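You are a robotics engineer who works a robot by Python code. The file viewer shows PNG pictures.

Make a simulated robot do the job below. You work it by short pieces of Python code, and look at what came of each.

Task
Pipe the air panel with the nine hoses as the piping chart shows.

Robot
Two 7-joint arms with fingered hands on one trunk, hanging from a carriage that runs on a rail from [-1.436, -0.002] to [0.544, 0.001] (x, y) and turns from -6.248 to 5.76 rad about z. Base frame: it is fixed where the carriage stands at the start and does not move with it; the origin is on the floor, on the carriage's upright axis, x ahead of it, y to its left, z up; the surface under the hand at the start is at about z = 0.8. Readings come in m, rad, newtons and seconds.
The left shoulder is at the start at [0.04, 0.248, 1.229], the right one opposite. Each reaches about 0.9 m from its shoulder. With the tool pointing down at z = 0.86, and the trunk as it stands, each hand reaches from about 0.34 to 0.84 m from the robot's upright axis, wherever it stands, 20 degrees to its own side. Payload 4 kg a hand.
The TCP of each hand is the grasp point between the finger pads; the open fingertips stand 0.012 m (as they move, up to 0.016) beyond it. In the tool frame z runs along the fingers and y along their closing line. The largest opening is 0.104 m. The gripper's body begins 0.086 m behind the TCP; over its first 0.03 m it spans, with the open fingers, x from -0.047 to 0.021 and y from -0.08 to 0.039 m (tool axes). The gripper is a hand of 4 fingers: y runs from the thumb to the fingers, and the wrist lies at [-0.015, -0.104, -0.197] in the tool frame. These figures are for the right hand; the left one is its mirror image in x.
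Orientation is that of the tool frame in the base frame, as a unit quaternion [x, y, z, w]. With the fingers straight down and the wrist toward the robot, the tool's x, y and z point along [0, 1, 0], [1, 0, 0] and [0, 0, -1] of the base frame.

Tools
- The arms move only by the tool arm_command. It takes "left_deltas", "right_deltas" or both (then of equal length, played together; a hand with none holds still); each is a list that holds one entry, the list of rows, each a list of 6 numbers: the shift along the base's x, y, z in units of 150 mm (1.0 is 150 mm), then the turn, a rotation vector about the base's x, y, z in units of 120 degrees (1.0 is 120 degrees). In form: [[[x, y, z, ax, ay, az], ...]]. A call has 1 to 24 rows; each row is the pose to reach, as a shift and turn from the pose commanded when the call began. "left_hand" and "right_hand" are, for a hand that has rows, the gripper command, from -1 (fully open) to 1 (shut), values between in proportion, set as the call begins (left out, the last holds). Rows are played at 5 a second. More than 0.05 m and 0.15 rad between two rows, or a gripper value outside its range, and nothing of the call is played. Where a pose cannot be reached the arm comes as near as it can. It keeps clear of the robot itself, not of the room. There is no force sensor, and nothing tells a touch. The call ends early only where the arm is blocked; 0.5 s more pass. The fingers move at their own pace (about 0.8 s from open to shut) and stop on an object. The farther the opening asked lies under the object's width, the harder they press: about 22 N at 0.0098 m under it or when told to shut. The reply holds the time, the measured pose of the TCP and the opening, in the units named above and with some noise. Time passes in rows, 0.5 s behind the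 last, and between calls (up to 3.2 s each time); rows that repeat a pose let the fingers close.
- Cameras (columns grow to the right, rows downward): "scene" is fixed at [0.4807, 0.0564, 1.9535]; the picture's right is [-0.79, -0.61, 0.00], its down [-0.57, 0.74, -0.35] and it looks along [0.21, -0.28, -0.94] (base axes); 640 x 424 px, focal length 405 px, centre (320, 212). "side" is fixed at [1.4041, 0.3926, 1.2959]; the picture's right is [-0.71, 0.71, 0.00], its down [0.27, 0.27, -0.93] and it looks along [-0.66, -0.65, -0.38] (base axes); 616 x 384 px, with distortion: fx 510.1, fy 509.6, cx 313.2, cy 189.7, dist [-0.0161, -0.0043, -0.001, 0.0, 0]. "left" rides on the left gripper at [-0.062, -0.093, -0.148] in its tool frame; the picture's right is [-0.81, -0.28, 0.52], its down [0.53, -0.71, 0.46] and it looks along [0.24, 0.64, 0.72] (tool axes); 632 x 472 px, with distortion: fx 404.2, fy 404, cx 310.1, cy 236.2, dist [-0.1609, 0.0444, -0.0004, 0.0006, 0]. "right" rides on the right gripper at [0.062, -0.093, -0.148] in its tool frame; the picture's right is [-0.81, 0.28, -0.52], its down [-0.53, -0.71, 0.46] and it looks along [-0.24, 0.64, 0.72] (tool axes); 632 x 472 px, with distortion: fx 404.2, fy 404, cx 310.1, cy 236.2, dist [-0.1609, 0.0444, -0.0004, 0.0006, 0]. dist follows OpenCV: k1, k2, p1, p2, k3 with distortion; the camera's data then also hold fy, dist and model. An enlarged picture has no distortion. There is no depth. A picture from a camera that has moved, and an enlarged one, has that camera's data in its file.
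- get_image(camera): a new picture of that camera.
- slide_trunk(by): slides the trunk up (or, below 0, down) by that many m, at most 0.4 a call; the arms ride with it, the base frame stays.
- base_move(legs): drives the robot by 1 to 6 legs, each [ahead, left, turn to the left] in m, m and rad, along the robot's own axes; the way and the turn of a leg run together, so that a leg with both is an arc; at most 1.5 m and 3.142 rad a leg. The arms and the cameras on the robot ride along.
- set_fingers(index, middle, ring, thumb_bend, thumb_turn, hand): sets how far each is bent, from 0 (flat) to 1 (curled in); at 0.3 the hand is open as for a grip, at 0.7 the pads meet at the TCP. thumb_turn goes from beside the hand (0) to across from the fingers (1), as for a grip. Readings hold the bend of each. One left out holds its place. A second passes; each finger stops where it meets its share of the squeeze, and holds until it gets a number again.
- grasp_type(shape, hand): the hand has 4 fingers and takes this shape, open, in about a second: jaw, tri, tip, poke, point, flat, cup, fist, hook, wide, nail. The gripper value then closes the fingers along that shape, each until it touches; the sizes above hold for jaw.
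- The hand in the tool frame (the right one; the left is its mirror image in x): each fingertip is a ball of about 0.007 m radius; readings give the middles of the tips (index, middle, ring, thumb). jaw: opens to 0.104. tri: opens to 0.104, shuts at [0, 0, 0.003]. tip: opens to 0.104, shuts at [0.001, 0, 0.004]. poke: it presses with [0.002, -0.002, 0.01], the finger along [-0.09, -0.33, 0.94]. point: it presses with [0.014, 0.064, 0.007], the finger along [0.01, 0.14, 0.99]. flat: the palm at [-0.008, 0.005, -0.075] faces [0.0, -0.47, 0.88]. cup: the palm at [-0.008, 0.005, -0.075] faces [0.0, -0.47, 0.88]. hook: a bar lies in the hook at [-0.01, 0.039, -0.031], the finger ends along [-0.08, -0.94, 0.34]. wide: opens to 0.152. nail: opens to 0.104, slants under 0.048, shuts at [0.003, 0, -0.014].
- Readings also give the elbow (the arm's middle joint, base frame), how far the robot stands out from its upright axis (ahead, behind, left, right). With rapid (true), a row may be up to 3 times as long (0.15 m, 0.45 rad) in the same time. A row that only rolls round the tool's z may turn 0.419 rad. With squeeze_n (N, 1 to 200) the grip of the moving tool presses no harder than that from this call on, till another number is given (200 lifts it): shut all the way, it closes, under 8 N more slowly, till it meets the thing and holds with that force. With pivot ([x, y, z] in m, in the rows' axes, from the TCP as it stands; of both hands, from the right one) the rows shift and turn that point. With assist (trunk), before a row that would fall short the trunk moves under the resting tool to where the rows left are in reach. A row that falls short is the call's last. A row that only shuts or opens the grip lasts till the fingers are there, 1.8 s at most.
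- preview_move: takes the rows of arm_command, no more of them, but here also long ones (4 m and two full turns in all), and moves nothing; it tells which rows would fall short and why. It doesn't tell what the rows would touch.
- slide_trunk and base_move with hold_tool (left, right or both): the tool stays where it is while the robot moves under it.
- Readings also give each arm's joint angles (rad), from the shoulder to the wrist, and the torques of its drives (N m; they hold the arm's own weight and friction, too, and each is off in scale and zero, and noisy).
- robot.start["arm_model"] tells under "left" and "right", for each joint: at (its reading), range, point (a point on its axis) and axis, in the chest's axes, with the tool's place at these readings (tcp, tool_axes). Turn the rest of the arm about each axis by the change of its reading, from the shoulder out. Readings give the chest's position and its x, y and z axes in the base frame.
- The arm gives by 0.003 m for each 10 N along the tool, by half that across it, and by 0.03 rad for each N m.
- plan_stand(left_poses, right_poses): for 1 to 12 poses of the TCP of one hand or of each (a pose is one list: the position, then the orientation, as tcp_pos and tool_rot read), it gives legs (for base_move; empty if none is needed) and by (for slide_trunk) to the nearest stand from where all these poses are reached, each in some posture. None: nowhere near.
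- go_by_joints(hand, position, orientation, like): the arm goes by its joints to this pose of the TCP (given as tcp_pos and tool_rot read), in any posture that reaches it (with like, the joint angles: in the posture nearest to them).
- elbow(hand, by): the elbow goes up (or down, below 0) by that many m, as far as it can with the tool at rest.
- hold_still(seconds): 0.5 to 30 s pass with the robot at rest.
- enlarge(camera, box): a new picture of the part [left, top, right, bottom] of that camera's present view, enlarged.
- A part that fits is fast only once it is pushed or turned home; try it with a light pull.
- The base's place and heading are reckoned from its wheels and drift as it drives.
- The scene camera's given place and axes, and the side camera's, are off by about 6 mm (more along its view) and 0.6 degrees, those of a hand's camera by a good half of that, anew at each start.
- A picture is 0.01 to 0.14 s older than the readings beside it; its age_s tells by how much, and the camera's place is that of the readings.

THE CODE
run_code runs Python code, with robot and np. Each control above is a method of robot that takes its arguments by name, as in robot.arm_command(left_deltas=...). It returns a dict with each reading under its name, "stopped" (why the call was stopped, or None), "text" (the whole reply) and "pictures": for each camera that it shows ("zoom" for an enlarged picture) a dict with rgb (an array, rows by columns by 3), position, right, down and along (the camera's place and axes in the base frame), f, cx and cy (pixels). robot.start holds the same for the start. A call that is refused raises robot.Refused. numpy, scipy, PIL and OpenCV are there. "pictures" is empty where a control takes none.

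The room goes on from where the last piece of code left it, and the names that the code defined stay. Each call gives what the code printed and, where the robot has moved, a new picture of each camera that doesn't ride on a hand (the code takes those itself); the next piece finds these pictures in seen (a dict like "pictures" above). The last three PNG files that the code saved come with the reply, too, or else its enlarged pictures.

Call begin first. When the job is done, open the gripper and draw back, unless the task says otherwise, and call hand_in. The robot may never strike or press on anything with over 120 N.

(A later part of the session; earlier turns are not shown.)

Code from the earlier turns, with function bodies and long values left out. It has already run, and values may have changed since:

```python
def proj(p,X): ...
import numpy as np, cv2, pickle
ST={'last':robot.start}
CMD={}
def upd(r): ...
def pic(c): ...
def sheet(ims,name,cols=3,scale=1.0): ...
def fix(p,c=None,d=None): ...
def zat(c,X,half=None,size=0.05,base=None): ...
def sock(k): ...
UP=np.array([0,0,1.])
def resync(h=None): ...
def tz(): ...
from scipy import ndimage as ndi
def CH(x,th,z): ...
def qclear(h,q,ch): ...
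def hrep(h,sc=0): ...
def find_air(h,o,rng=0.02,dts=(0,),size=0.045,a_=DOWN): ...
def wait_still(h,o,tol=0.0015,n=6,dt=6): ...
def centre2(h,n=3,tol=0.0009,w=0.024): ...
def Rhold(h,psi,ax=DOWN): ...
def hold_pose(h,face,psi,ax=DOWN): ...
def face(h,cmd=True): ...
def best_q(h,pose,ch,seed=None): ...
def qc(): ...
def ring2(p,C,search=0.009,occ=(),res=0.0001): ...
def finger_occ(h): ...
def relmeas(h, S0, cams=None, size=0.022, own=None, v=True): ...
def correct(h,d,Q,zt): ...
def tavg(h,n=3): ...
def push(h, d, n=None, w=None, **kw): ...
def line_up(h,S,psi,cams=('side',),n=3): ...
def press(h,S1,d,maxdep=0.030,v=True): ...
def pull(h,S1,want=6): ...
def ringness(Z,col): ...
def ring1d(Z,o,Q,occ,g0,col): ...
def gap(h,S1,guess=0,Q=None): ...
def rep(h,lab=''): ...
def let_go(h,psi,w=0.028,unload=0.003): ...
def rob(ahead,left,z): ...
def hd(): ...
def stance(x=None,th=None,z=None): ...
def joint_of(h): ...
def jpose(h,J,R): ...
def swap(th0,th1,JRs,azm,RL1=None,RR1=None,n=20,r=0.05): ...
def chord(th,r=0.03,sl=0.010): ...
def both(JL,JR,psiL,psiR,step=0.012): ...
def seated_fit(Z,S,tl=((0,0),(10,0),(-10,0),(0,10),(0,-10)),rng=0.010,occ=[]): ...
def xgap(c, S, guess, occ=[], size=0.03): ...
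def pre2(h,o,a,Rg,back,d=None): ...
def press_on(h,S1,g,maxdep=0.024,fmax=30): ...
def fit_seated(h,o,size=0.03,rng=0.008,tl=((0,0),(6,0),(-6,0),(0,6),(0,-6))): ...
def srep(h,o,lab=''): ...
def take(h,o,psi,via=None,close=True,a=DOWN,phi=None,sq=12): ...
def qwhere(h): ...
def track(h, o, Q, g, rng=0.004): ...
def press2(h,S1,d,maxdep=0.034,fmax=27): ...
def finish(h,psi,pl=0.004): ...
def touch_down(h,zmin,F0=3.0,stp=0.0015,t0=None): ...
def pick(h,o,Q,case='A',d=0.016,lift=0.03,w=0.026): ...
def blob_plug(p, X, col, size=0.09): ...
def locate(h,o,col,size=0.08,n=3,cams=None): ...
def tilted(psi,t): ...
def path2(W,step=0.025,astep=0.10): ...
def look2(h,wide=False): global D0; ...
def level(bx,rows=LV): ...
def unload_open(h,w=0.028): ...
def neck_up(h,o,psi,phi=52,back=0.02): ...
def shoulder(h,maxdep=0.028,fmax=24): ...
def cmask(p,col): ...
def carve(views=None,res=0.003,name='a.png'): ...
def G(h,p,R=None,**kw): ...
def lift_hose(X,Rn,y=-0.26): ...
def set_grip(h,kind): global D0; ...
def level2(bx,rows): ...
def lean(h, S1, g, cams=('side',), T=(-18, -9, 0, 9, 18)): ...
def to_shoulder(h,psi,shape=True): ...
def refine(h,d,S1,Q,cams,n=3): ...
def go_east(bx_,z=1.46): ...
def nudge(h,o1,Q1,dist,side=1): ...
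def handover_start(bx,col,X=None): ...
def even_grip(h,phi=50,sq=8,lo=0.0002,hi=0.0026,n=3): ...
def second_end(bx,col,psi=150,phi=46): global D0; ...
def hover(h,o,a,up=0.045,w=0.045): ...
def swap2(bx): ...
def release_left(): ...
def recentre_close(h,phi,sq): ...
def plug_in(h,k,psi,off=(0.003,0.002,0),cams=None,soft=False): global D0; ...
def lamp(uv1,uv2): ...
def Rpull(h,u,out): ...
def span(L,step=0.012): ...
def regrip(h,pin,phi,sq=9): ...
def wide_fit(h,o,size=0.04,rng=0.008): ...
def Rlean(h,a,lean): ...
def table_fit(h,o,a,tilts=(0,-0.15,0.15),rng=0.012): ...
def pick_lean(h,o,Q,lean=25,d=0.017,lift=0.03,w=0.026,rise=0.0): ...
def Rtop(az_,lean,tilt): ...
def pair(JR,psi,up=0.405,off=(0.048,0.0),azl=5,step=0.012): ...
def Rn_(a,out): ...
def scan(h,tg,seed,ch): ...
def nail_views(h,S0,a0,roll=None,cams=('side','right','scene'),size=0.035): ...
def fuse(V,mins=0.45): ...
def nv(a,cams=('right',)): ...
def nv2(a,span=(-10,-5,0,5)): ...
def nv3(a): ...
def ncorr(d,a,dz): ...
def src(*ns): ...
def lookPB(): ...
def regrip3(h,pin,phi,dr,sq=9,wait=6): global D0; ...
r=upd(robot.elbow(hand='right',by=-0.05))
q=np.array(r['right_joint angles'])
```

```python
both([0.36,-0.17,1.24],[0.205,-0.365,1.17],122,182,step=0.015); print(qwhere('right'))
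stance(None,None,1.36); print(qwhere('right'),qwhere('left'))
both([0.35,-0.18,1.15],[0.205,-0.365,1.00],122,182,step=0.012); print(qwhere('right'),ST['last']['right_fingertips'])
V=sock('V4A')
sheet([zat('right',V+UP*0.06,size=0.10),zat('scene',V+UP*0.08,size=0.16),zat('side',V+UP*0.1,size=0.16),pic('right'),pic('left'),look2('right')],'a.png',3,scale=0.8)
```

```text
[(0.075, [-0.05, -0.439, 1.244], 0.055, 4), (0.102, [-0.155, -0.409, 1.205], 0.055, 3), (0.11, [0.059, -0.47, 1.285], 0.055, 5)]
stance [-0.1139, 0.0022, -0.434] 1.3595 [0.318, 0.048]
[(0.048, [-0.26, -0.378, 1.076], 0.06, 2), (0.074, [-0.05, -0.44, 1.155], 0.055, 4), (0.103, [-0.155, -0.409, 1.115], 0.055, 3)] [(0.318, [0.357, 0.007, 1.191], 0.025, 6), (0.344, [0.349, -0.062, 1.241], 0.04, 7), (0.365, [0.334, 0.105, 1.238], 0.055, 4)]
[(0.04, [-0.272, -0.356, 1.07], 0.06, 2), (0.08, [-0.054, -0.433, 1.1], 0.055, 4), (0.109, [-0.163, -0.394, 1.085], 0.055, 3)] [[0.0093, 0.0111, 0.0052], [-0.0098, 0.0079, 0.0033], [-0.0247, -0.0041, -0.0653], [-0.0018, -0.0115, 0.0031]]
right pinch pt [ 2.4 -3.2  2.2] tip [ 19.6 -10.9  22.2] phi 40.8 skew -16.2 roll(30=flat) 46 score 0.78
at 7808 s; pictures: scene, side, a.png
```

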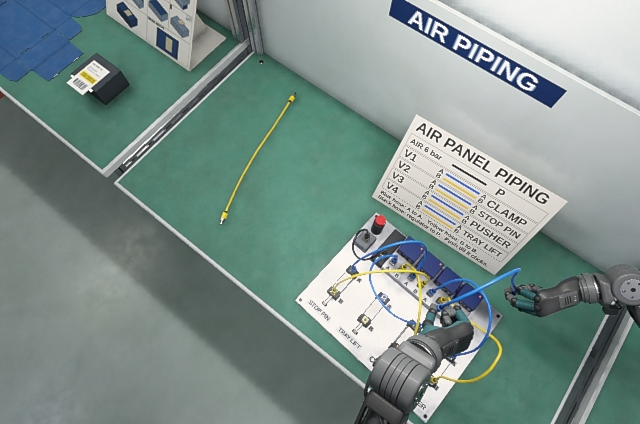

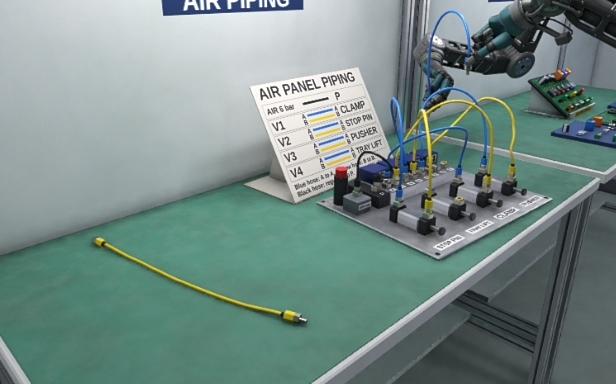

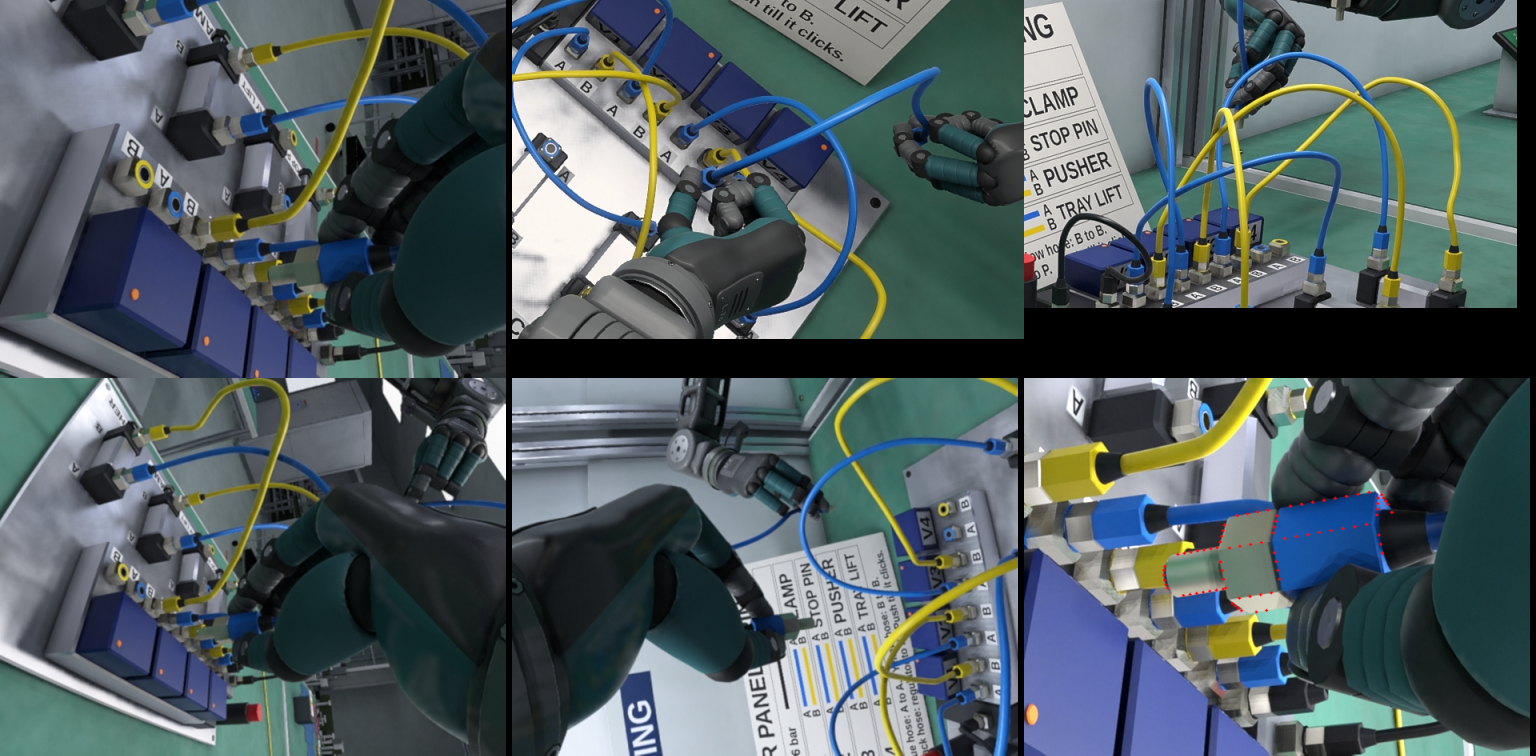

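```python
both([0.37,-0.17,1.15],[0.225,-0.335,0.965],122,182,step=0.01); print(qwhere('right'),ST['last']['right_fingertips'])
both([0.39,-0.16,1.14],[0.268,-0.288,0.945],122,180,step=0.008); print(qwhere('right'),ST['last']['right_fingertips'])
sheet([zat('right',V+UP*0.03,size=0.05),zat('scene',V+UP*0.08,size=0.16),zat('side',V+UP*0.1,size=0.16),zat('side',V+UP*0.03,size=0.05),zat('left',V+UP*0.03,size=0.06),look2('right')],'a.png',3,scale=0.8)
```

```text
[(0.028, [-0.262, -0.327, 1.056], 0.06, 2), (0.103, [-0.151, -0.364, 1.062], 0.055, 3), (0.113, [-0.041, -0.401, 1.068], 0.055, 4)] [[0.0093, 0.0111, 0.0052], [-0.0097, 0.0076, 0.0035], [-0.0247, -0.0041, -0.0653], [-0.0018, -0.0115, 0.0031]]
[(0.029, [-0.229, -0.301, 1.043], 0.06, 2), (0.121, [-0.214, -0.283, 1.138], 0.06, 1), (0.122, [0.166, -0.336, 1.025], 0.04, 7)] [[0.0093, 0.0111, 0.0052], [-0.0097, 0.0076, 0.0035], [-0.0247, -0.0041, -0.0653], [-0.0018, -0.0115, 0.0031]]
right pinch pt [ 3.  -3.3  1.8] tip [ 20.1 -11.6  21.6] phi 40.7 skew -17.6 roll(30=flat) 46 score 0.82
at 7815 s; pictures: scene, side, a.png
```

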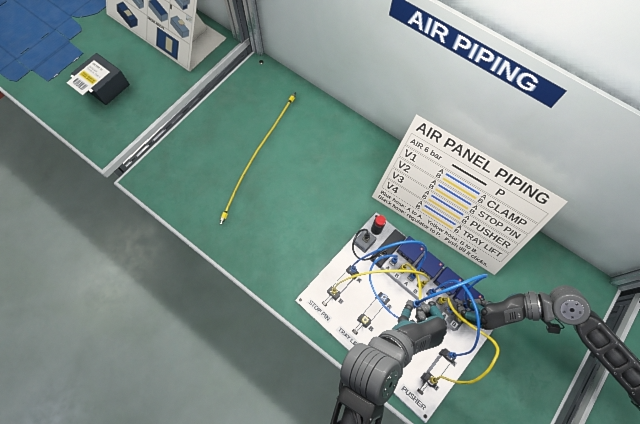

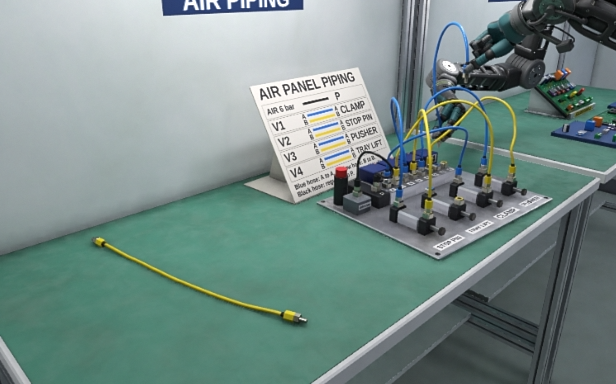

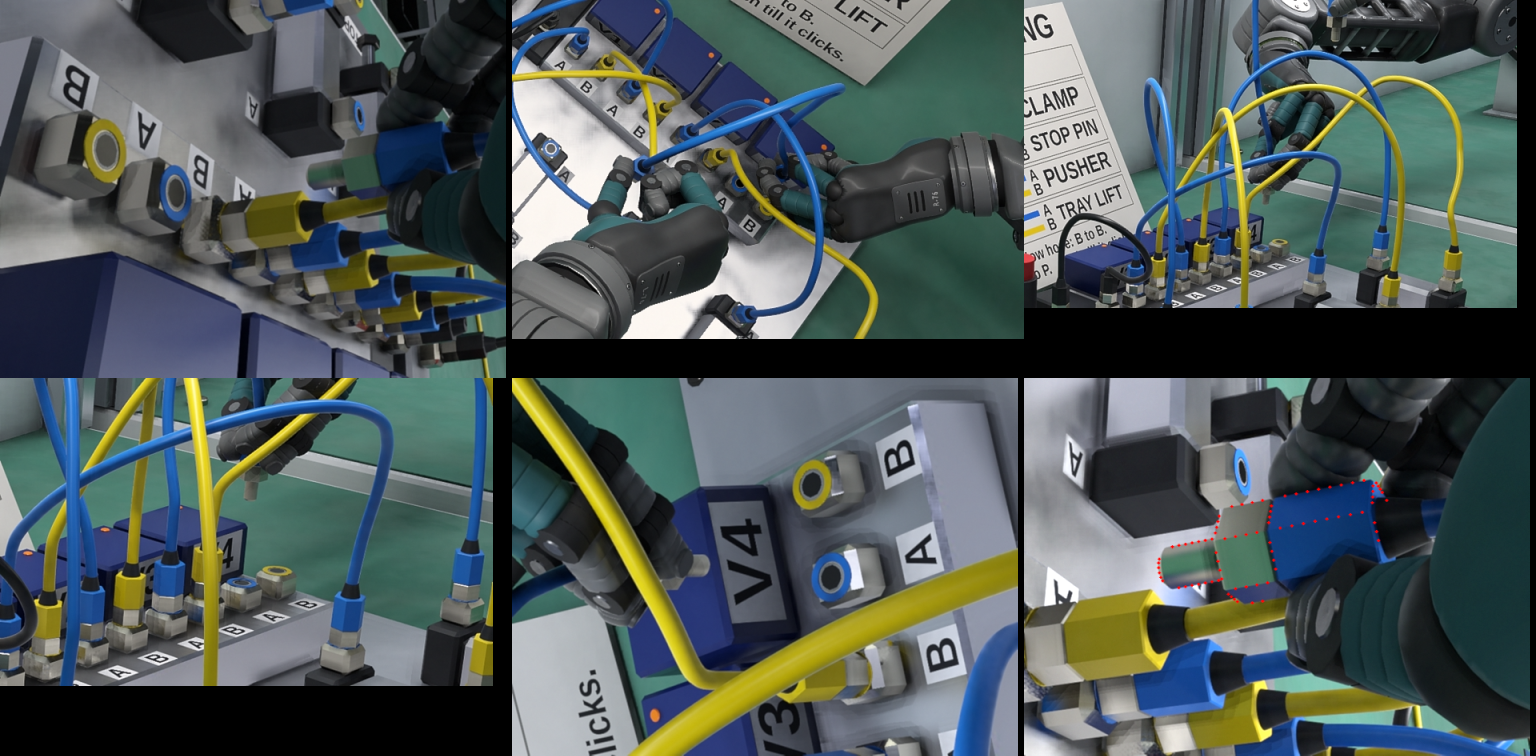

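```python
r=upd(robot.elbow(hand='right',by=0.025)); resync('right'); print(r['right_elbow'],qwhere('right'))
ST['col']='A'; st,S1,d=plug_in('right','V4A',178,soft=True); print(st,qwhere('right'),ST['last']['right_fingertips'])
```

```text
[-0.2372, -0.3733, 1.069] [(0.046, [-0.239, -0.374, 1.068], 0.06, 2), (0.122, [0.167, -0.335, 1.025], 0.04, 7), (0.126, [0.099, -0.344, 0.972], 0.025, 6)]
right pinch pt [ 3.2 -2.9  2. ] tip [ 20.5 -11.9  21.4] phi 41.7 skew -19.1 roll(30=flat) 46 score 0.83
 own d [1.3 3.3 6.4] ring 0.97 1.007 tilt [-1.6 -1. ]
  side d [-0.3  2.5  6.7] ring 0.71 plug 0.69 
  left d [-1.   4.   2.8] ring 0.85 plug 0.26 NOT USED
 fused d [0.5 3.  6.9] n 2
right pinch pt [ 3.2 -3.   1.7] tip [ 20.6 -12.2  21. ] phi 42.0 skew -19.3 roll(30=flat) 46 score 0.82
 own d [-0.5  0.3  3.3] ring 0.92 1.024 tilt [-0.3 -0.3]
  side d [-2.3 -1.1  2. ] ring 0.66 plug 0.54 
  left d [ 0.8 -0.6  0.5] ring 0.79 plug 0.33 
 fused d [1.1 0.9 2.9] n 3
right pinch pt [ 3.3 -3.1  1.6] tip [ 20.5 -12.2  21. ] phi 41.6 skew -19.2 roll(30=flat) 46 score 0.84
 own d [-0.4 -1.1  3.1] ring 0.93 1.02 tilt [-0.  -0.3]
  side d [-1.9 -2.3  2.3] ring 0.63 plug 0.57 
  left d [ 0.6 -1.9  0.7] ring 0.85 plug 0.38 
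 fused d [ 0.9 -0.6  2.8] n 3
right pinch pt [ 3.3 -3.2  1.5] tip [ 20.6 -12.3  20.9] phi 41.7 skew -19.2 roll(30=flat) 46 score 0.82
 own d [-1.5 -0.2  3.4] ring 0.93 1.014 tilt [ 0.  -0.2]
  side d [-3.1 -1.2  3.1] ring 0.6 plug 0.51 
  left d [-1.  -0.8  1.6] ring 0.84 plug 0.42 
 fused d [-0.8  0.1  3.3] n 3
right pinch pt [ 3.3 -3.1  1.7] tip [ 20.5 -12.2  21. ] phi 41.6 skew -19.3 roll(30=flat) 46 score 0.81
 own d [-1.2 -0.1  3.2] ring 0.93 1.016 tilt [ 0.  -0.3]
  side d [-3.2 -1.1  3. ] ring 0.67 plug 0.56 
  left d [-1.1 -0.8  1.7] ring 0.84 plug 0.37 
 fused d [-0.9  0.2  3.3] n 3
socket off [4.2 0.1 0. ]
in 5 F [-0.9 -0.1  3.4] moved [ 1.3  1.2 -4.6] gap 8.9 0.83 0.72 tilt [0.3 0.4] slip -0.2
in 9 F [0.8 0.5 3.9] moved [-2.  -0.8 -5.8] gap 7.6 0.85 0.71 tilt [1.5 1.8] slip -0.6
in 13 F [-0.2 -0.6  7. ] moved [ 1.8  0.8 -9.8] gap 5.4 0.85 0.63 tilt [-2.7  1.3] slip -1.7
in
in [(0.039, [-0.232, -0.349, 1.056], 0.06, 2), (0.066, [0.171, -0.33, 0.967], 0.04, 7), (0.079, [0.105, -0.333, 0.912], 0.025, 6)] [[0.0093, 0.0111, 0.0052], [-0.0097, 0.0076, 0.0035], [-0.025, -0.0036, -0.065], [-0.0036, -0.0098, 0.003]]
at 7834 s; pictures: scene, side, a.png
```

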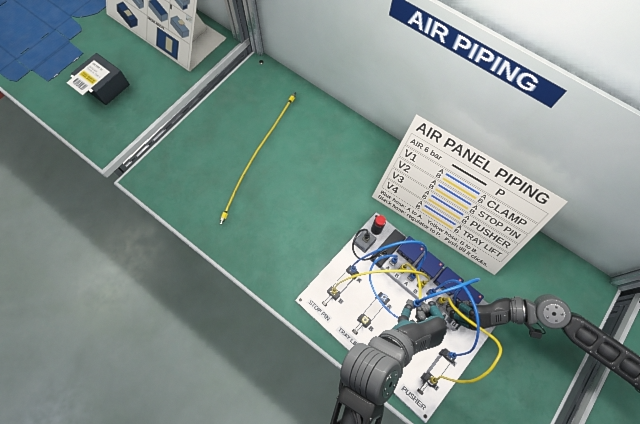

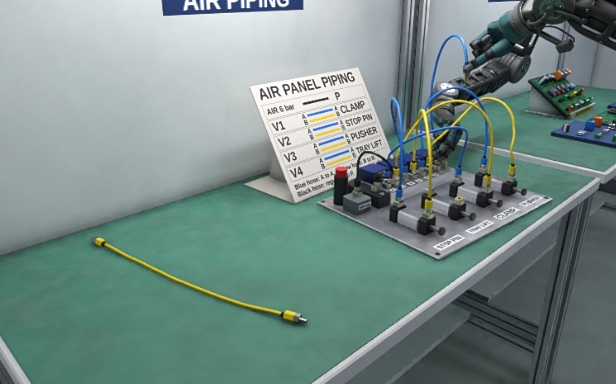

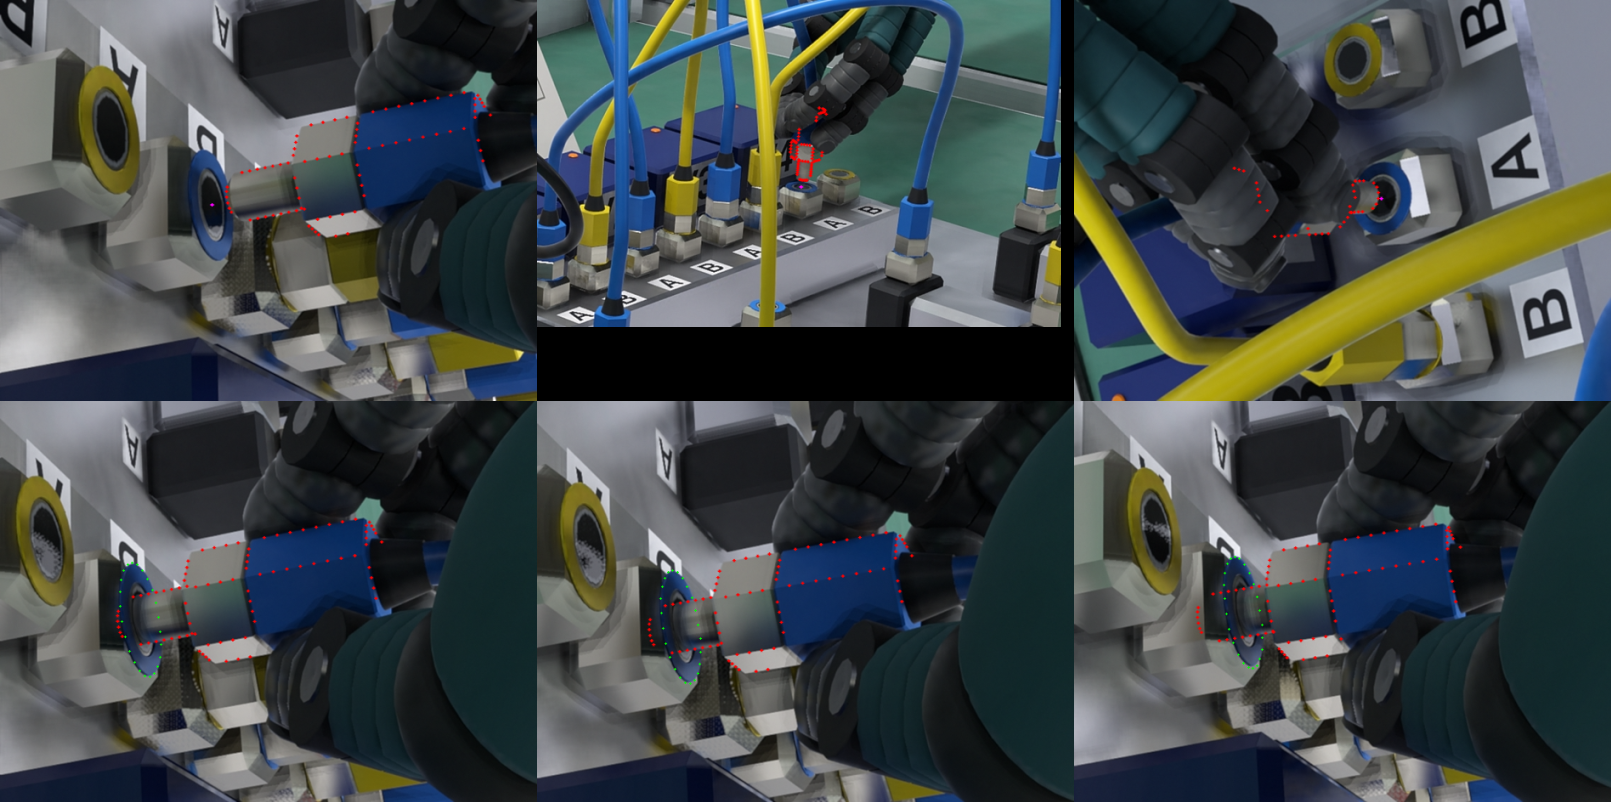

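```python
out=to_shoulder('right',178); print(qwhere('right'))
print(type(out)); 
ims=[zat('right',V+UP*0.025,size=0.035),zat('side',V+UP*0.04,size=0.06),zat('left',V+UP*0.03,size=0.06)]
sheet(ims,'a.png',3,scale=0.8)
```

```text
plug [ 0.2776 -0.2794  0.8597] tilt [-1.4  0.4] 0.86 gap 5.1 0.86 neck in tool [-6.3  0.2 23. ]
 plug [ 0.2779 -0.2793  0.8602] tilt [1.6 2.4] 0.79 gap 5.7 0.88 neck in tool [-0.1 -2.5  3. ]
[(0.057, [-0.224, -0.389, 1.072], 0.06, 2), (0.091, [0.171, -0.327, 0.993], 0.04, 7), (0.098, [0.118, -0.368, 0.94], 0.025, 6)]
<class 'numpy.ndarray'>
at 7849 s; pictures: scene, side, a.png
```

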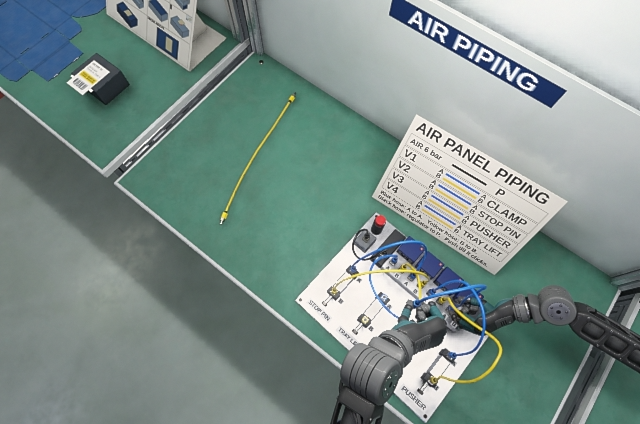

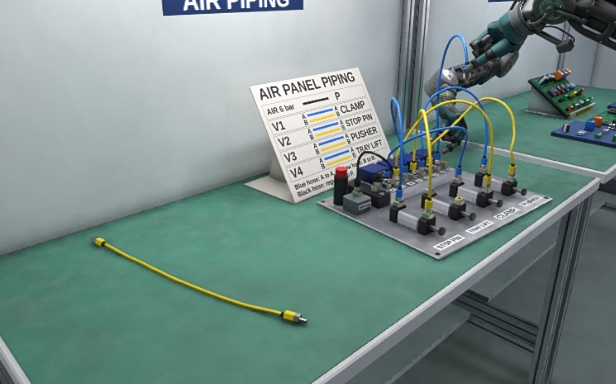

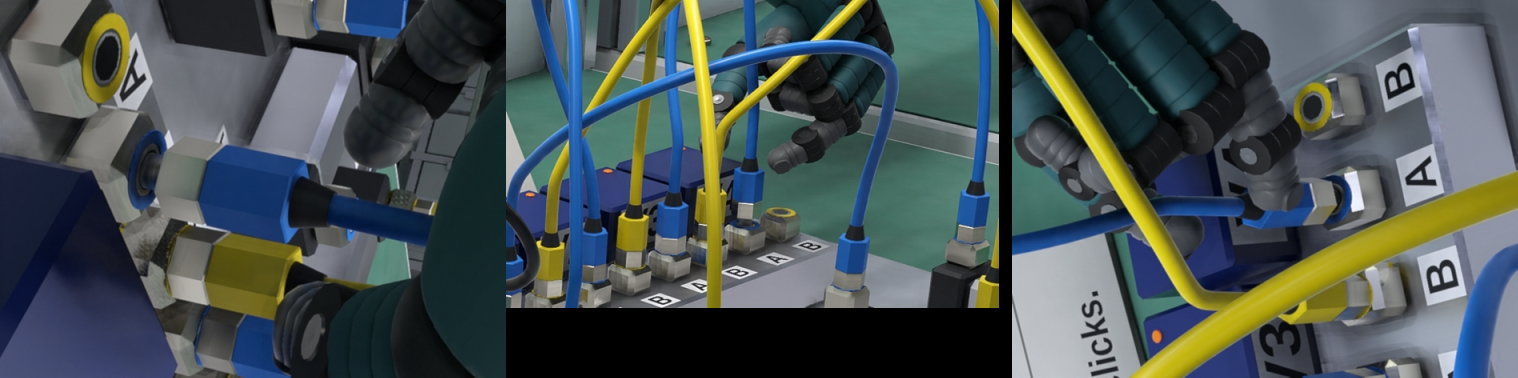

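```python
st,ims=shoulder('right',fmax=28)
if st.startswith('home'): ok,im2=finish('right',178); ims=ims[-2:]+im2
sheet(ims[-4:],'a.png',2,scale=0.8); print(qwhere('right'))
```

```text
in 7 F [-1.8  0.5  8. ] moved [ 1.9  0.7 -1.2] gap 5.3 0.79 0.79 tilt [0.9 3.4] neck [-1.1 -3.3 -0.3] spread 14.5
in 10 F [ 0.3  0.8 11.4] moved [ 1.4 -0.2 -2. ] gap 4.5 0.84 0.8 tilt [1.9 3.3] neck [-1.3 -3.3 -0.9] spread 14.5
in 14 F [-1.4  0.1 12. ] moved [ 1.7  0.3 -6.1] gap 1.0 0.85 0.73 tilt [3.2 2. ] neck [-1.1 -3.3 -1.4] spread 14.5
in 17 F [-2.   0.3 15.9] moved [ 2.4  1.6 -8.7] gap 0.4 0.89 0.68 tilt [2.7 1. ] neck [-1.4 -3.1 -1.7] spread 14.5
in 20 F [ 2.3  1.1 19.4] moved [ 2.4  1.5 -9.3] gap 0.2 0.92 0.71 tilt [1.1 0.7] neck [-2.  -3.  -2.1] spread 14.8
home
pull F [-4.2  0.6 -6.3] gap 0.3 0.88 0.64 tilt [-1.9  1.7]
free gap 0.8 0.82 0.68 tilt [3.3 3.1]
[(0.057, [-0.263, -0.4, 1.086], 0.06, 2), (0.116, [-0.148, -0.393, 1.077], 0.055, 3), (0.131, [-0.032, -0.386, 1.069], 0.055, 4)]
at 7869 s; pictures: scene, side, a.png
```

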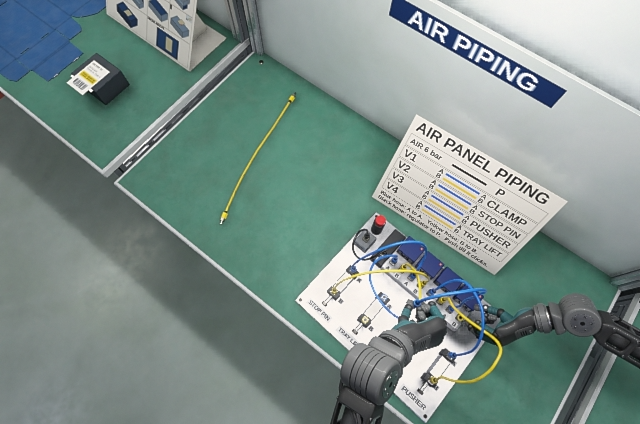

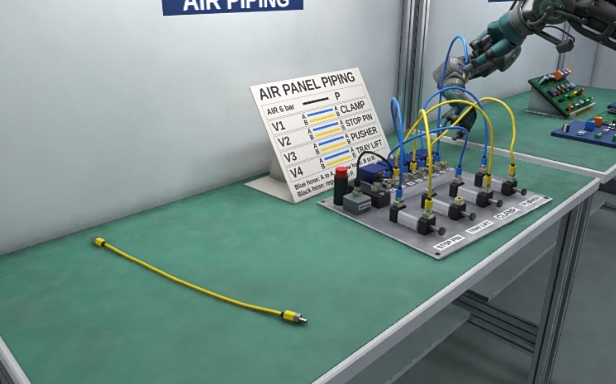

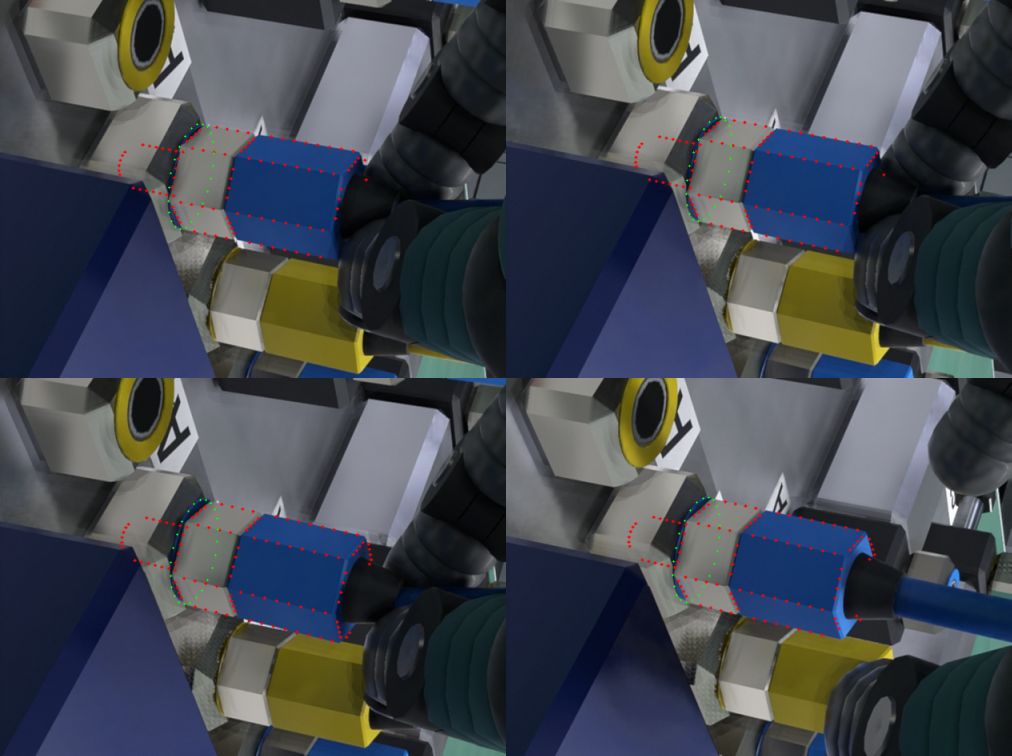

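```python
x,R=CMD['right']; G('right',x+np.array([-0.035,-0.035,0.02]),step=0.015); print(CMD['right'][0],qwhere('right'))
G('left',*jpose('left',[0.42,-0.125,1.12],Rhold('left',108)),step=0.01,astep=0.05)
T=sock('TA')
Zs=zat('side',[0.42,-0.18,0.97],size=0.15); Zc=zat('scene',[0.42,-0.18,0.97],size=0.17); Pl=fix(pic('left'),'left'); Pr=fix(pic('right'),'right')
sheet([Zs,Zc,Pl,Pr],'a.png',2)
im=look2('left')
```

```text
[ 0.2031 -0.3136  0.9469] [(0.084, [-0.298, -0.422, 1.114], 0.06, 2), (0.092, [-0.066, -0.417, 1.091], 0.055, 4), (0.101, [-0.182, -0.419, 1.102], 0.055, 3)]
left pinch pt [-1.8 -2.   5. ] tip [-27.4  -3.9  20.5] phi 58.9 skew -3.6 roll(30=flat) 32 score 0.8
at 7873 s; pictures: scene, side, a.png
```

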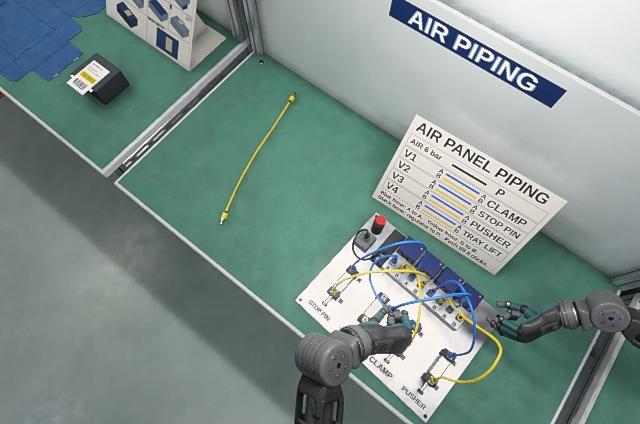

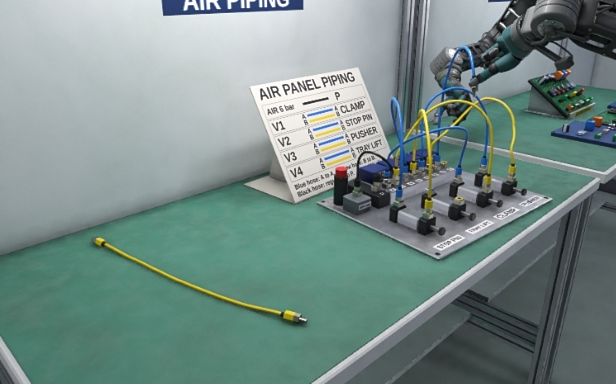

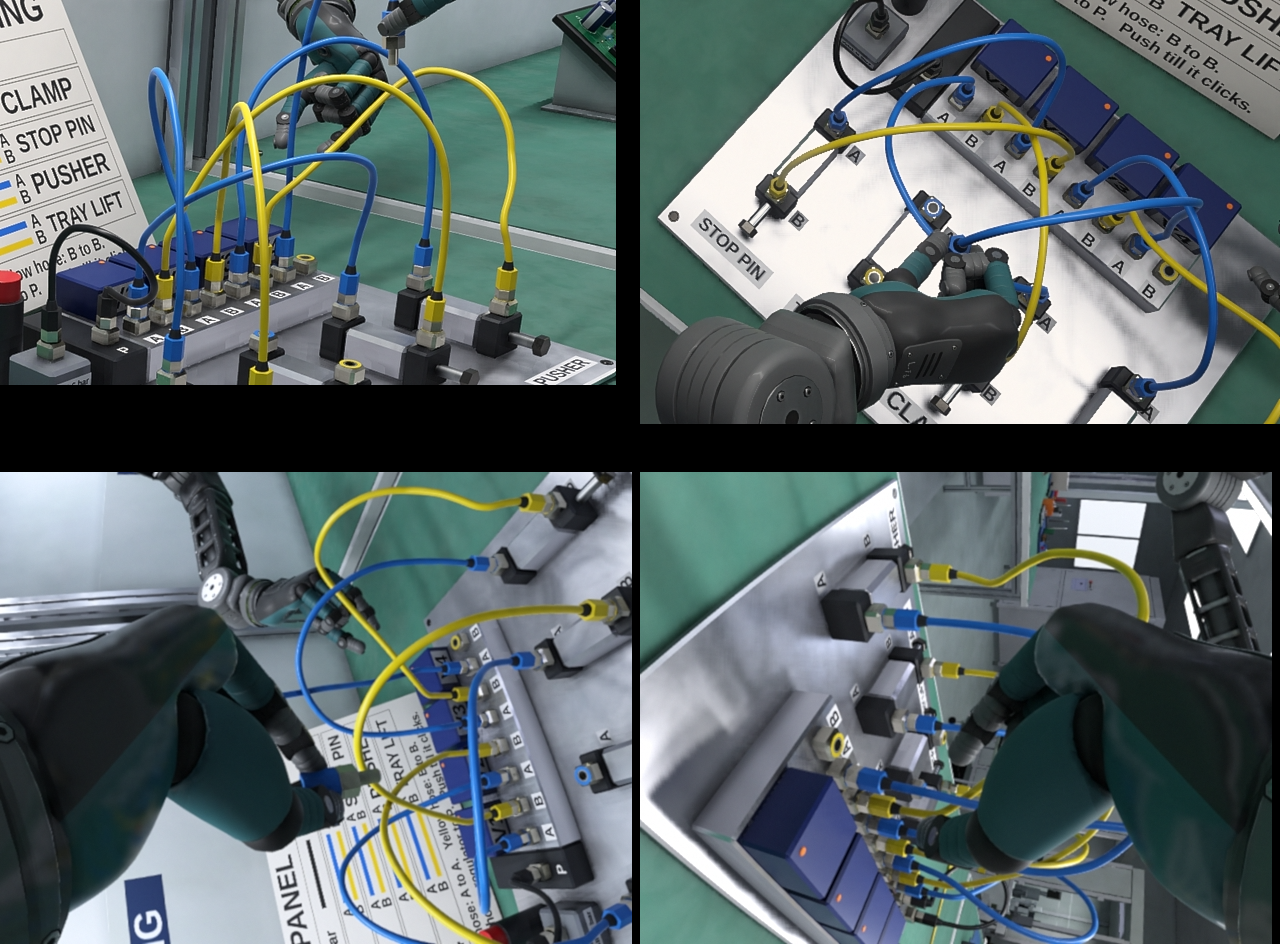

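```python
def carve3(views,col,box,res=0.002):
    G_=np.stack(np.meshgrid(*[np.arange(a,b,res) for a,b in box],indexing='ij'),-1).reshape(-1,3); P=G_
    for p in views:
        m=ndi.binary_dilation(cmask(p,col),iterations=3); k0=(P-p['position'])@p['along']>0.03; P=P[k0]
        uv=np.round(proj(p,P)).astype(int); k=(uv[:,0]>=0)&(uv[:,1]>=0)&(uv[:,0]<m.shape[1])&(uv[:,1]<m.shape[0]); P,uv=P[k],uv[k]; P=P[m[uv[:,1],uv[:,0]]]
    return P
PA=carve3([Zs,Zc,Pl],'A',[(0.30,0.56),(-0.30,-0.08),(0.90,1.10)]); PB_=carve3([Zs,Zc,Pl],'B',[(0.30,0.58),(-0.30,-0.08),(0.90,1.10)])
from scipy.cluster.vq import kmeans2
for P in (PA,PB_):
    cells={}
    for p_ in P: cells.setdefault(tuple(np.round(p_/0.025).astype(int)),[]).append(p_)
    print(len(P)); 
    for k_,v in sorted(cells.items()):
        if len(v)>12: print('  ',np.round(np.mean(v,0),3),len(v))
```

```text
16804
   [ 0.308 -0.28   1.033] 66
   [ 0.306 -0.271  1.046] 325
   [ 0.301 -0.266  1.067] 25
   [ 0.306 -0.258  1.054] 217
   [ 0.303 -0.257  1.069] 99
   [ 0.307 -0.23   1.061] 32
   [ 0.309 -0.223  1.066] 74
   [ 0.335 -0.295  0.904] 65
   [ 0.335 -0.295  0.926] 108
   [ 0.335 -0.296  0.95 ] 152
   [ 0.334 -0.296  0.974] 173
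   [ 0.328 -0.294  1.007] 194
   [ 0.323 -0.291  1.02 ] 198
   [ 0.327 -0.272  0.903] 41
   [ 0.335 -0.285  1.009] 15
   [ 0.322 -0.283  1.028] 211
   [ 0.316 -0.277  1.04 ] 48
   [ 0.332 -0.25   0.926] 161
   [ 0.333 -0.247  0.942] 17
   [ 0.322 -0.25   1.05 ] 302
   [ 0.325 -0.228  1.061] 14
   [ 0.315 -0.219  1.068] 39
   [ 0.327 -0.188  0.904] 28
   [ 0.329 -0.182  0.906] 120
   [ 0.331 -0.181  0.92 ] 97
   [ 0.333 -0.173  0.956] 101
   [ 0.334 -0.171  0.969] 64
   [ 0.34  -0.292  0.905] 110
   [ 0.34  -0.291  0.927] 172
   [ 0.341 -0.293  0.95 ] 290
   [ 0.34  -0.292  0.973] 207
   [ 0.345 -0.276  0.906] 460
   [ 0.346 -0.28   0.922] 320
   [ 0.345 -0.279  0.951] 234
   [ 0.345 -0.284  0.973] 51
   [ 0.349 -0.243  0.905] 269
   [ 0.345 -0.242  0.928] 291
   [ 0.348 -0.248  0.951] 197
   [ 0.354 -0.253  0.967] 112
   [ 0.355 -0.24   1.003] 115
   [ 0.354 -0.239  1.018] 40
   [ 0.356 -0.232  0.907] 211
   [ 0.356 -0.231  0.925] 377
   [ 0.355 -0.232  0.944] 178
   [ 0.361 -0.223  0.975] 59
   [ 0.359 -0.236  1.008] 26
   [ 0.357 -0.234  1.02 ] 63
   [ 0.341 -0.174  0.903] 18
   [ 0.34  -0.173  0.93 ] 87
   [ 0.347 -0.168  0.948] 243
   [ 0.342 -0.168  0.971] 99
   [ 0.353 -0.161  0.956] 58
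   [ 0.35  -0.161  0.97 ] 39
   [ 0.357 -0.144  1.059] 73
   [ 0.357 -0.146  1.065] 19
   [ 0.365 -0.228  0.909] 55
   [ 0.368 -0.223  0.925] 208
   [ 0.367 -0.222  0.943] 58
   [ 0.366 -0.217  0.979] 66
   [ 0.373 -0.203  0.983] 234
   [ 0.378 -0.196  0.989] 106
   [ 0.385 -0.184  0.991] 27
   [ 0.407 -0.297  0.907] 113
   [ 0.409 -0.296  0.924] 232
   [ 0.411 -0.295  0.943] 107
   [ 0.407 -0.276  0.906] 253
   [ 0.407 -0.272  0.917] 109
   [ 0.411 -0.281  0.946] 60
   [ 0.389 -0.189  0.99 ] 18
   [ 0.395 -0.176  0.995] 231
   [ 0.409 -0.155  1.001] 151
   [ 0.403 -0.157  1.084] 33
   [ 0.414 -0.296  0.948] 59
   [ 0.416 -0.298  0.975] 92
   [ 0.419 -0.298  0.995] 24
   [ 0.414 -0.278  0.907] 41
   [ 0.414 -0.273  0.917] 21
   [ 0.416 -0.267  0.954] 49
   [ 0.416 -0.259  0.959] 48
   [ 0.416 -0.256  0.967] 29
   [ 0.435 -0.166  1.003] 34
   [ 0.425 -0.151  1.005] 218
   [ 0.458 -0.297  1.049] 109
   [ 0.462 -0.284  0.907] 19
   [ 0.462 -0.168  0.973] 22
   [ 0.442 -0.168  1.003] 58
   [ 0.449 -0.153  1.008] 358
   [ 0.454 -0.15   1.014] 48
   [ 0.45  -0.142  1.095] 42
   [ 0.449 -0.131  1.094] 105
   [ 0.473 -0.292  0.906] 270
   [ 0.474 -0.29   0.919] 180
   [ 0.472 -0.293  1.028] 104
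   [ 0.47  -0.292  1.051] 180
   [ 0.472 -0.282  0.907] 287
   [ 0.477 -0.28   0.925] 536
   [ 0.474 -0.269  0.94 ] 82
   [ 0.473 -0.269  0.984] 101
   [ 0.473 -0.266  0.989] 49
   [ 0.478 -0.284  1.031] 28
   [ 0.48  -0.279  1.053] 262
   [ 0.472 -0.261  0.986] 13
   [ 0.474 -0.259  0.991] 103
   [ 0.475 -0.26   1.016] 29
   [ 0.468 -0.167  0.974] 162
   [ 0.478 -0.168  1.004] 272
   [ 0.47  -0.159  1.008] 130
   [ 0.472 -0.158  1.015] 41
   [ 0.485 -0.157  1.083] 17
   [ 0.475 -0.145  1.096] 110
   [ 0.504 -0.297  0.909] 73
   [ 0.508 -0.291  0.915] 23
   [ 0.493 -0.275  0.926] 275
   [ 0.493 -0.267  0.941] 108
   [ 0.492 -0.27   1.05 ] 158
   [ 0.5   -0.251  0.951] 395
   [ 0.504 -0.239  0.965] 20
   [ 0.51  -0.245  1.033] 87
   [ 0.503 -0.252  1.045] 298
   [ 0.505 -0.233  0.959] 75
   [ 0.506 -0.225  0.972] 234
   [ 0.503 -0.206  0.984] 101
   [ 0.5   -0.195  0.992] 149
   [ 0.493 -0.179  1.002] 129
   [ 0.502 -0.182  1.057] 69
   [ 0.496 -0.175  1.071] 56
   [ 0.489 -0.156  1.081] 36
   [ 0.515 -0.242  1.026] 61
   [ 0.516 -0.233  1.026] 46
   [ 0.536 -0.183  0.955] 13
   [ 0.547 -0.2    0.906] 104
   [ 0.545 -0.197  0.925] 262
   [ 0.54  -0.192  0.944] 33
10518
   [ 0.306 -0.28   0.906] 157
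   [ 0.305 -0.273  0.923] 308
   [ 0.311 -0.26   0.933] 29
   [ 0.316 -0.271  0.905] 26
   [ 0.316 -0.267  0.923] 55
   [ 0.318 -0.258  0.932] 82
   [ 0.319 -0.25   0.941] 67
   [ 0.335 -0.123  1.001] 91
   [ 0.352 -0.166  1.034] 25
   [ 0.359 -0.17   1.046] 158
   [ 0.347 -0.145  1.032] 194
   [ 0.354 -0.154  1.043] 234
   [ 0.339 -0.123  1.007] 71
   [ 0.342 -0.131  1.022] 186
   [ 0.344 -0.11   1.059] 31
   [ 0.37  -0.291  0.906] 119
   [ 0.373 -0.29   0.923] 123
   [ 0.374 -0.283  0.906] 119
   [ 0.375 -0.283  0.926] 176
   [ 0.381 -0.281  0.95 ] 165
   [ 0.385 -0.277  0.967] 44
   [ 0.379 -0.248  0.932] 45
   [ 0.382 -0.247  0.951] 258
   [ 0.385 -0.248  0.968] 74
   [ 0.382 -0.245  1.024] 97
   [ 0.384 -0.228  1.032] 102
   [ 0.384 -0.218  1.04 ] 58
   [ 0.378 -0.201  1.045] 286
   [ 0.367 -0.179  1.049] 170
   [ 0.388 -0.277  0.96 ] 14
   [ 0.395 -0.273  0.978] 279
   [ 0.401 -0.267  0.998] 321
   [ 0.393 -0.265  1.015] 13
   [ 0.388 -0.246  0.959] 17
   [ 0.392 -0.247  0.977] 231
   [ 0.404 -0.254  1.002] 657
   [ 0.4   -0.247  1.018] 263
   [ 0.395 -0.23   1.029] 117
   [ 0.389 -0.218  1.04 ] 38
   [ 0.436 -0.296  0.908] 14
   [ 0.434 -0.291  0.922] 79
   [ 0.434 -0.285  0.928] 17
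   [ 0.428 -0.277  0.954] 239
   [ 0.423 -0.269  0.974] 410
   [ 0.416 -0.265  0.99 ] 22
   [ 0.427 -0.256  0.98 ] 355
   [ 0.421 -0.253  0.999] 306
   [ 0.427 -0.245  1.02 ] 349
   [ 0.434 -0.235  1.026] 58
   [ 0.44  -0.293  0.908] 72
   [ 0.44 -0.29  0.92] 89
   [ 0.442 -0.284  0.923] 100
   [ 0.44  -0.265  0.974] 18
   [ 0.441 -0.247  0.956] 13
   [ 0.444 -0.254  0.982] 218
   [ 0.445 -0.243  0.992] 203
   [ 0.441 -0.24   1.02 ] 97
   [ 0.454 -0.231  0.996] 199
   [ 0.45  -0.227  1.027] 710
   [ 0.457 -0.219  1.038] 32
   [ 0.461 -0.211  1.033] 17
   [ 0.451 -0.091  1.059] 23
   [ 0.448 -0.089  1.078] 26
   [ 0.451 -0.083  1.052] 31
   [ 0.448 -0.084  1.082] 47
   [ 0.469 -0.222  1.001] 136
   [ 0.467 -0.217  1.029] 91
   [ 0.476 -0.204  1.033] 296
   [ 0.476 -0.201  1.039] 130
   [ 0.492 -0.192  1.031] 135
   [ 0.504 -0.178  1.025] 312
   [ 0.516 -0.169  1.01 ] 26
   [ 0.515 -0.17   1.018] 45
at 7873 s; pictures: none, as the robot has not moved
```

```python
R0=CMD['left'][1]
for J in ([0.415,-0.122,1.06],[0.415,-0.128,1.01]):
    G('left',*jpose('left',J,R0),step=0.008,astep=0.05); im=look2('left'); print(ST['last']['left_opening'])
sheet([im,zat('side',[0.42,-0.18,0.99],size=0.13),zat('scene',[0.42,-0.18,0.99],size=0.15)],'a.png',3,scale=0.8)
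```

```text
left pinch pt [-1.2 -2.1  4.9] tip [-27.8  -6.2  18.1] phi 63.6 skew -8.0 roll(30=flat) 31 score 0.81
0.0093
left pinch pt [-1.1 -1.2  6.3] tip [-27.1  -3.3  21.1] phi 60.4 skew -4.0 roll(30=flat) 31 score 0.84
0.0093
at 7880 s; pictures: scene, side, a.png
```

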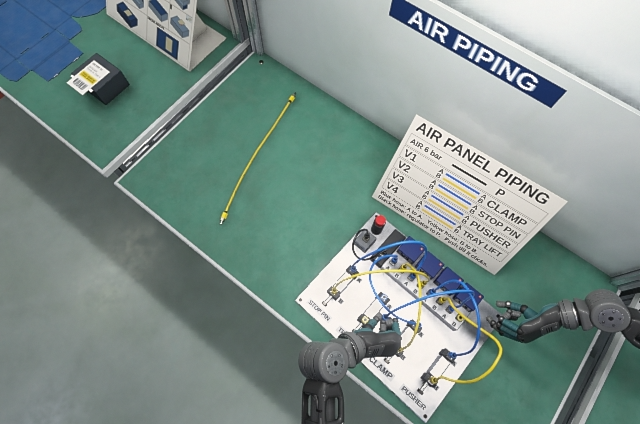

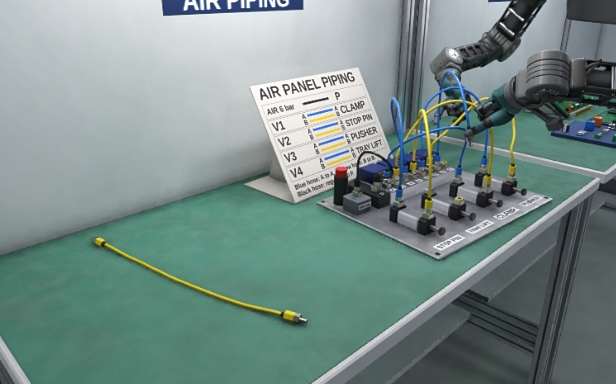

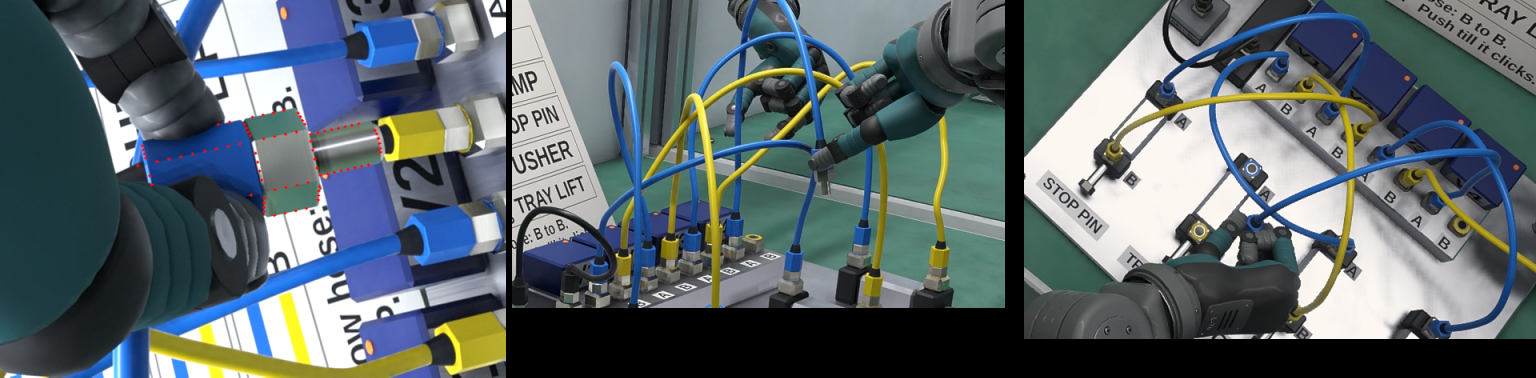

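```python
for J in ([0.42,-0.135,0.965],[0.432,-0.172,0.94],[0.438,-0.195,0.925]):
    G('left',*jpose('left',J,Rhold('left',106)),step=0.008,astep=0.05); im=look2('left'); print(ST['last']['left_opening'],qc())
sheet([im,zat('side',[0.42,-0.18,0.97],size=0.13),zat('scene',[0.42,-0.18,0.97],size=0.15),zat('left',T+UP*0.02,size=0.04),zat('side',T+UP*0.02,size=0.04),zat('right',T+UP*0.02,size=0.04)],'a.png',3,scale=0.8)
```

```text
left pinch pt [-1.7 -2.1  4.8] tip [-28.5  -5.1  18. ] phi 63.9 skew -5.8 roll(30=flat) 31 score 0.8
0.0093 [0.136, 0.084]
left pinch pt [-1.6 -2.1  4.9] tip [-27.2  -3.1  20.6] phi 58.4 skew -1.9 roll(30=flat) 31 score 0.84
0.0093 [0.083, 0.084]
left pinch pt [-2.  -2.7  4.1] tip [-28.7  -5.   17.8] phi 62.9 skew -4.3 roll(30=flat) 32 score 0.82
0.0093 [0.072, 0.084]
at 7885 s; pictures: scene, side, a.png
```

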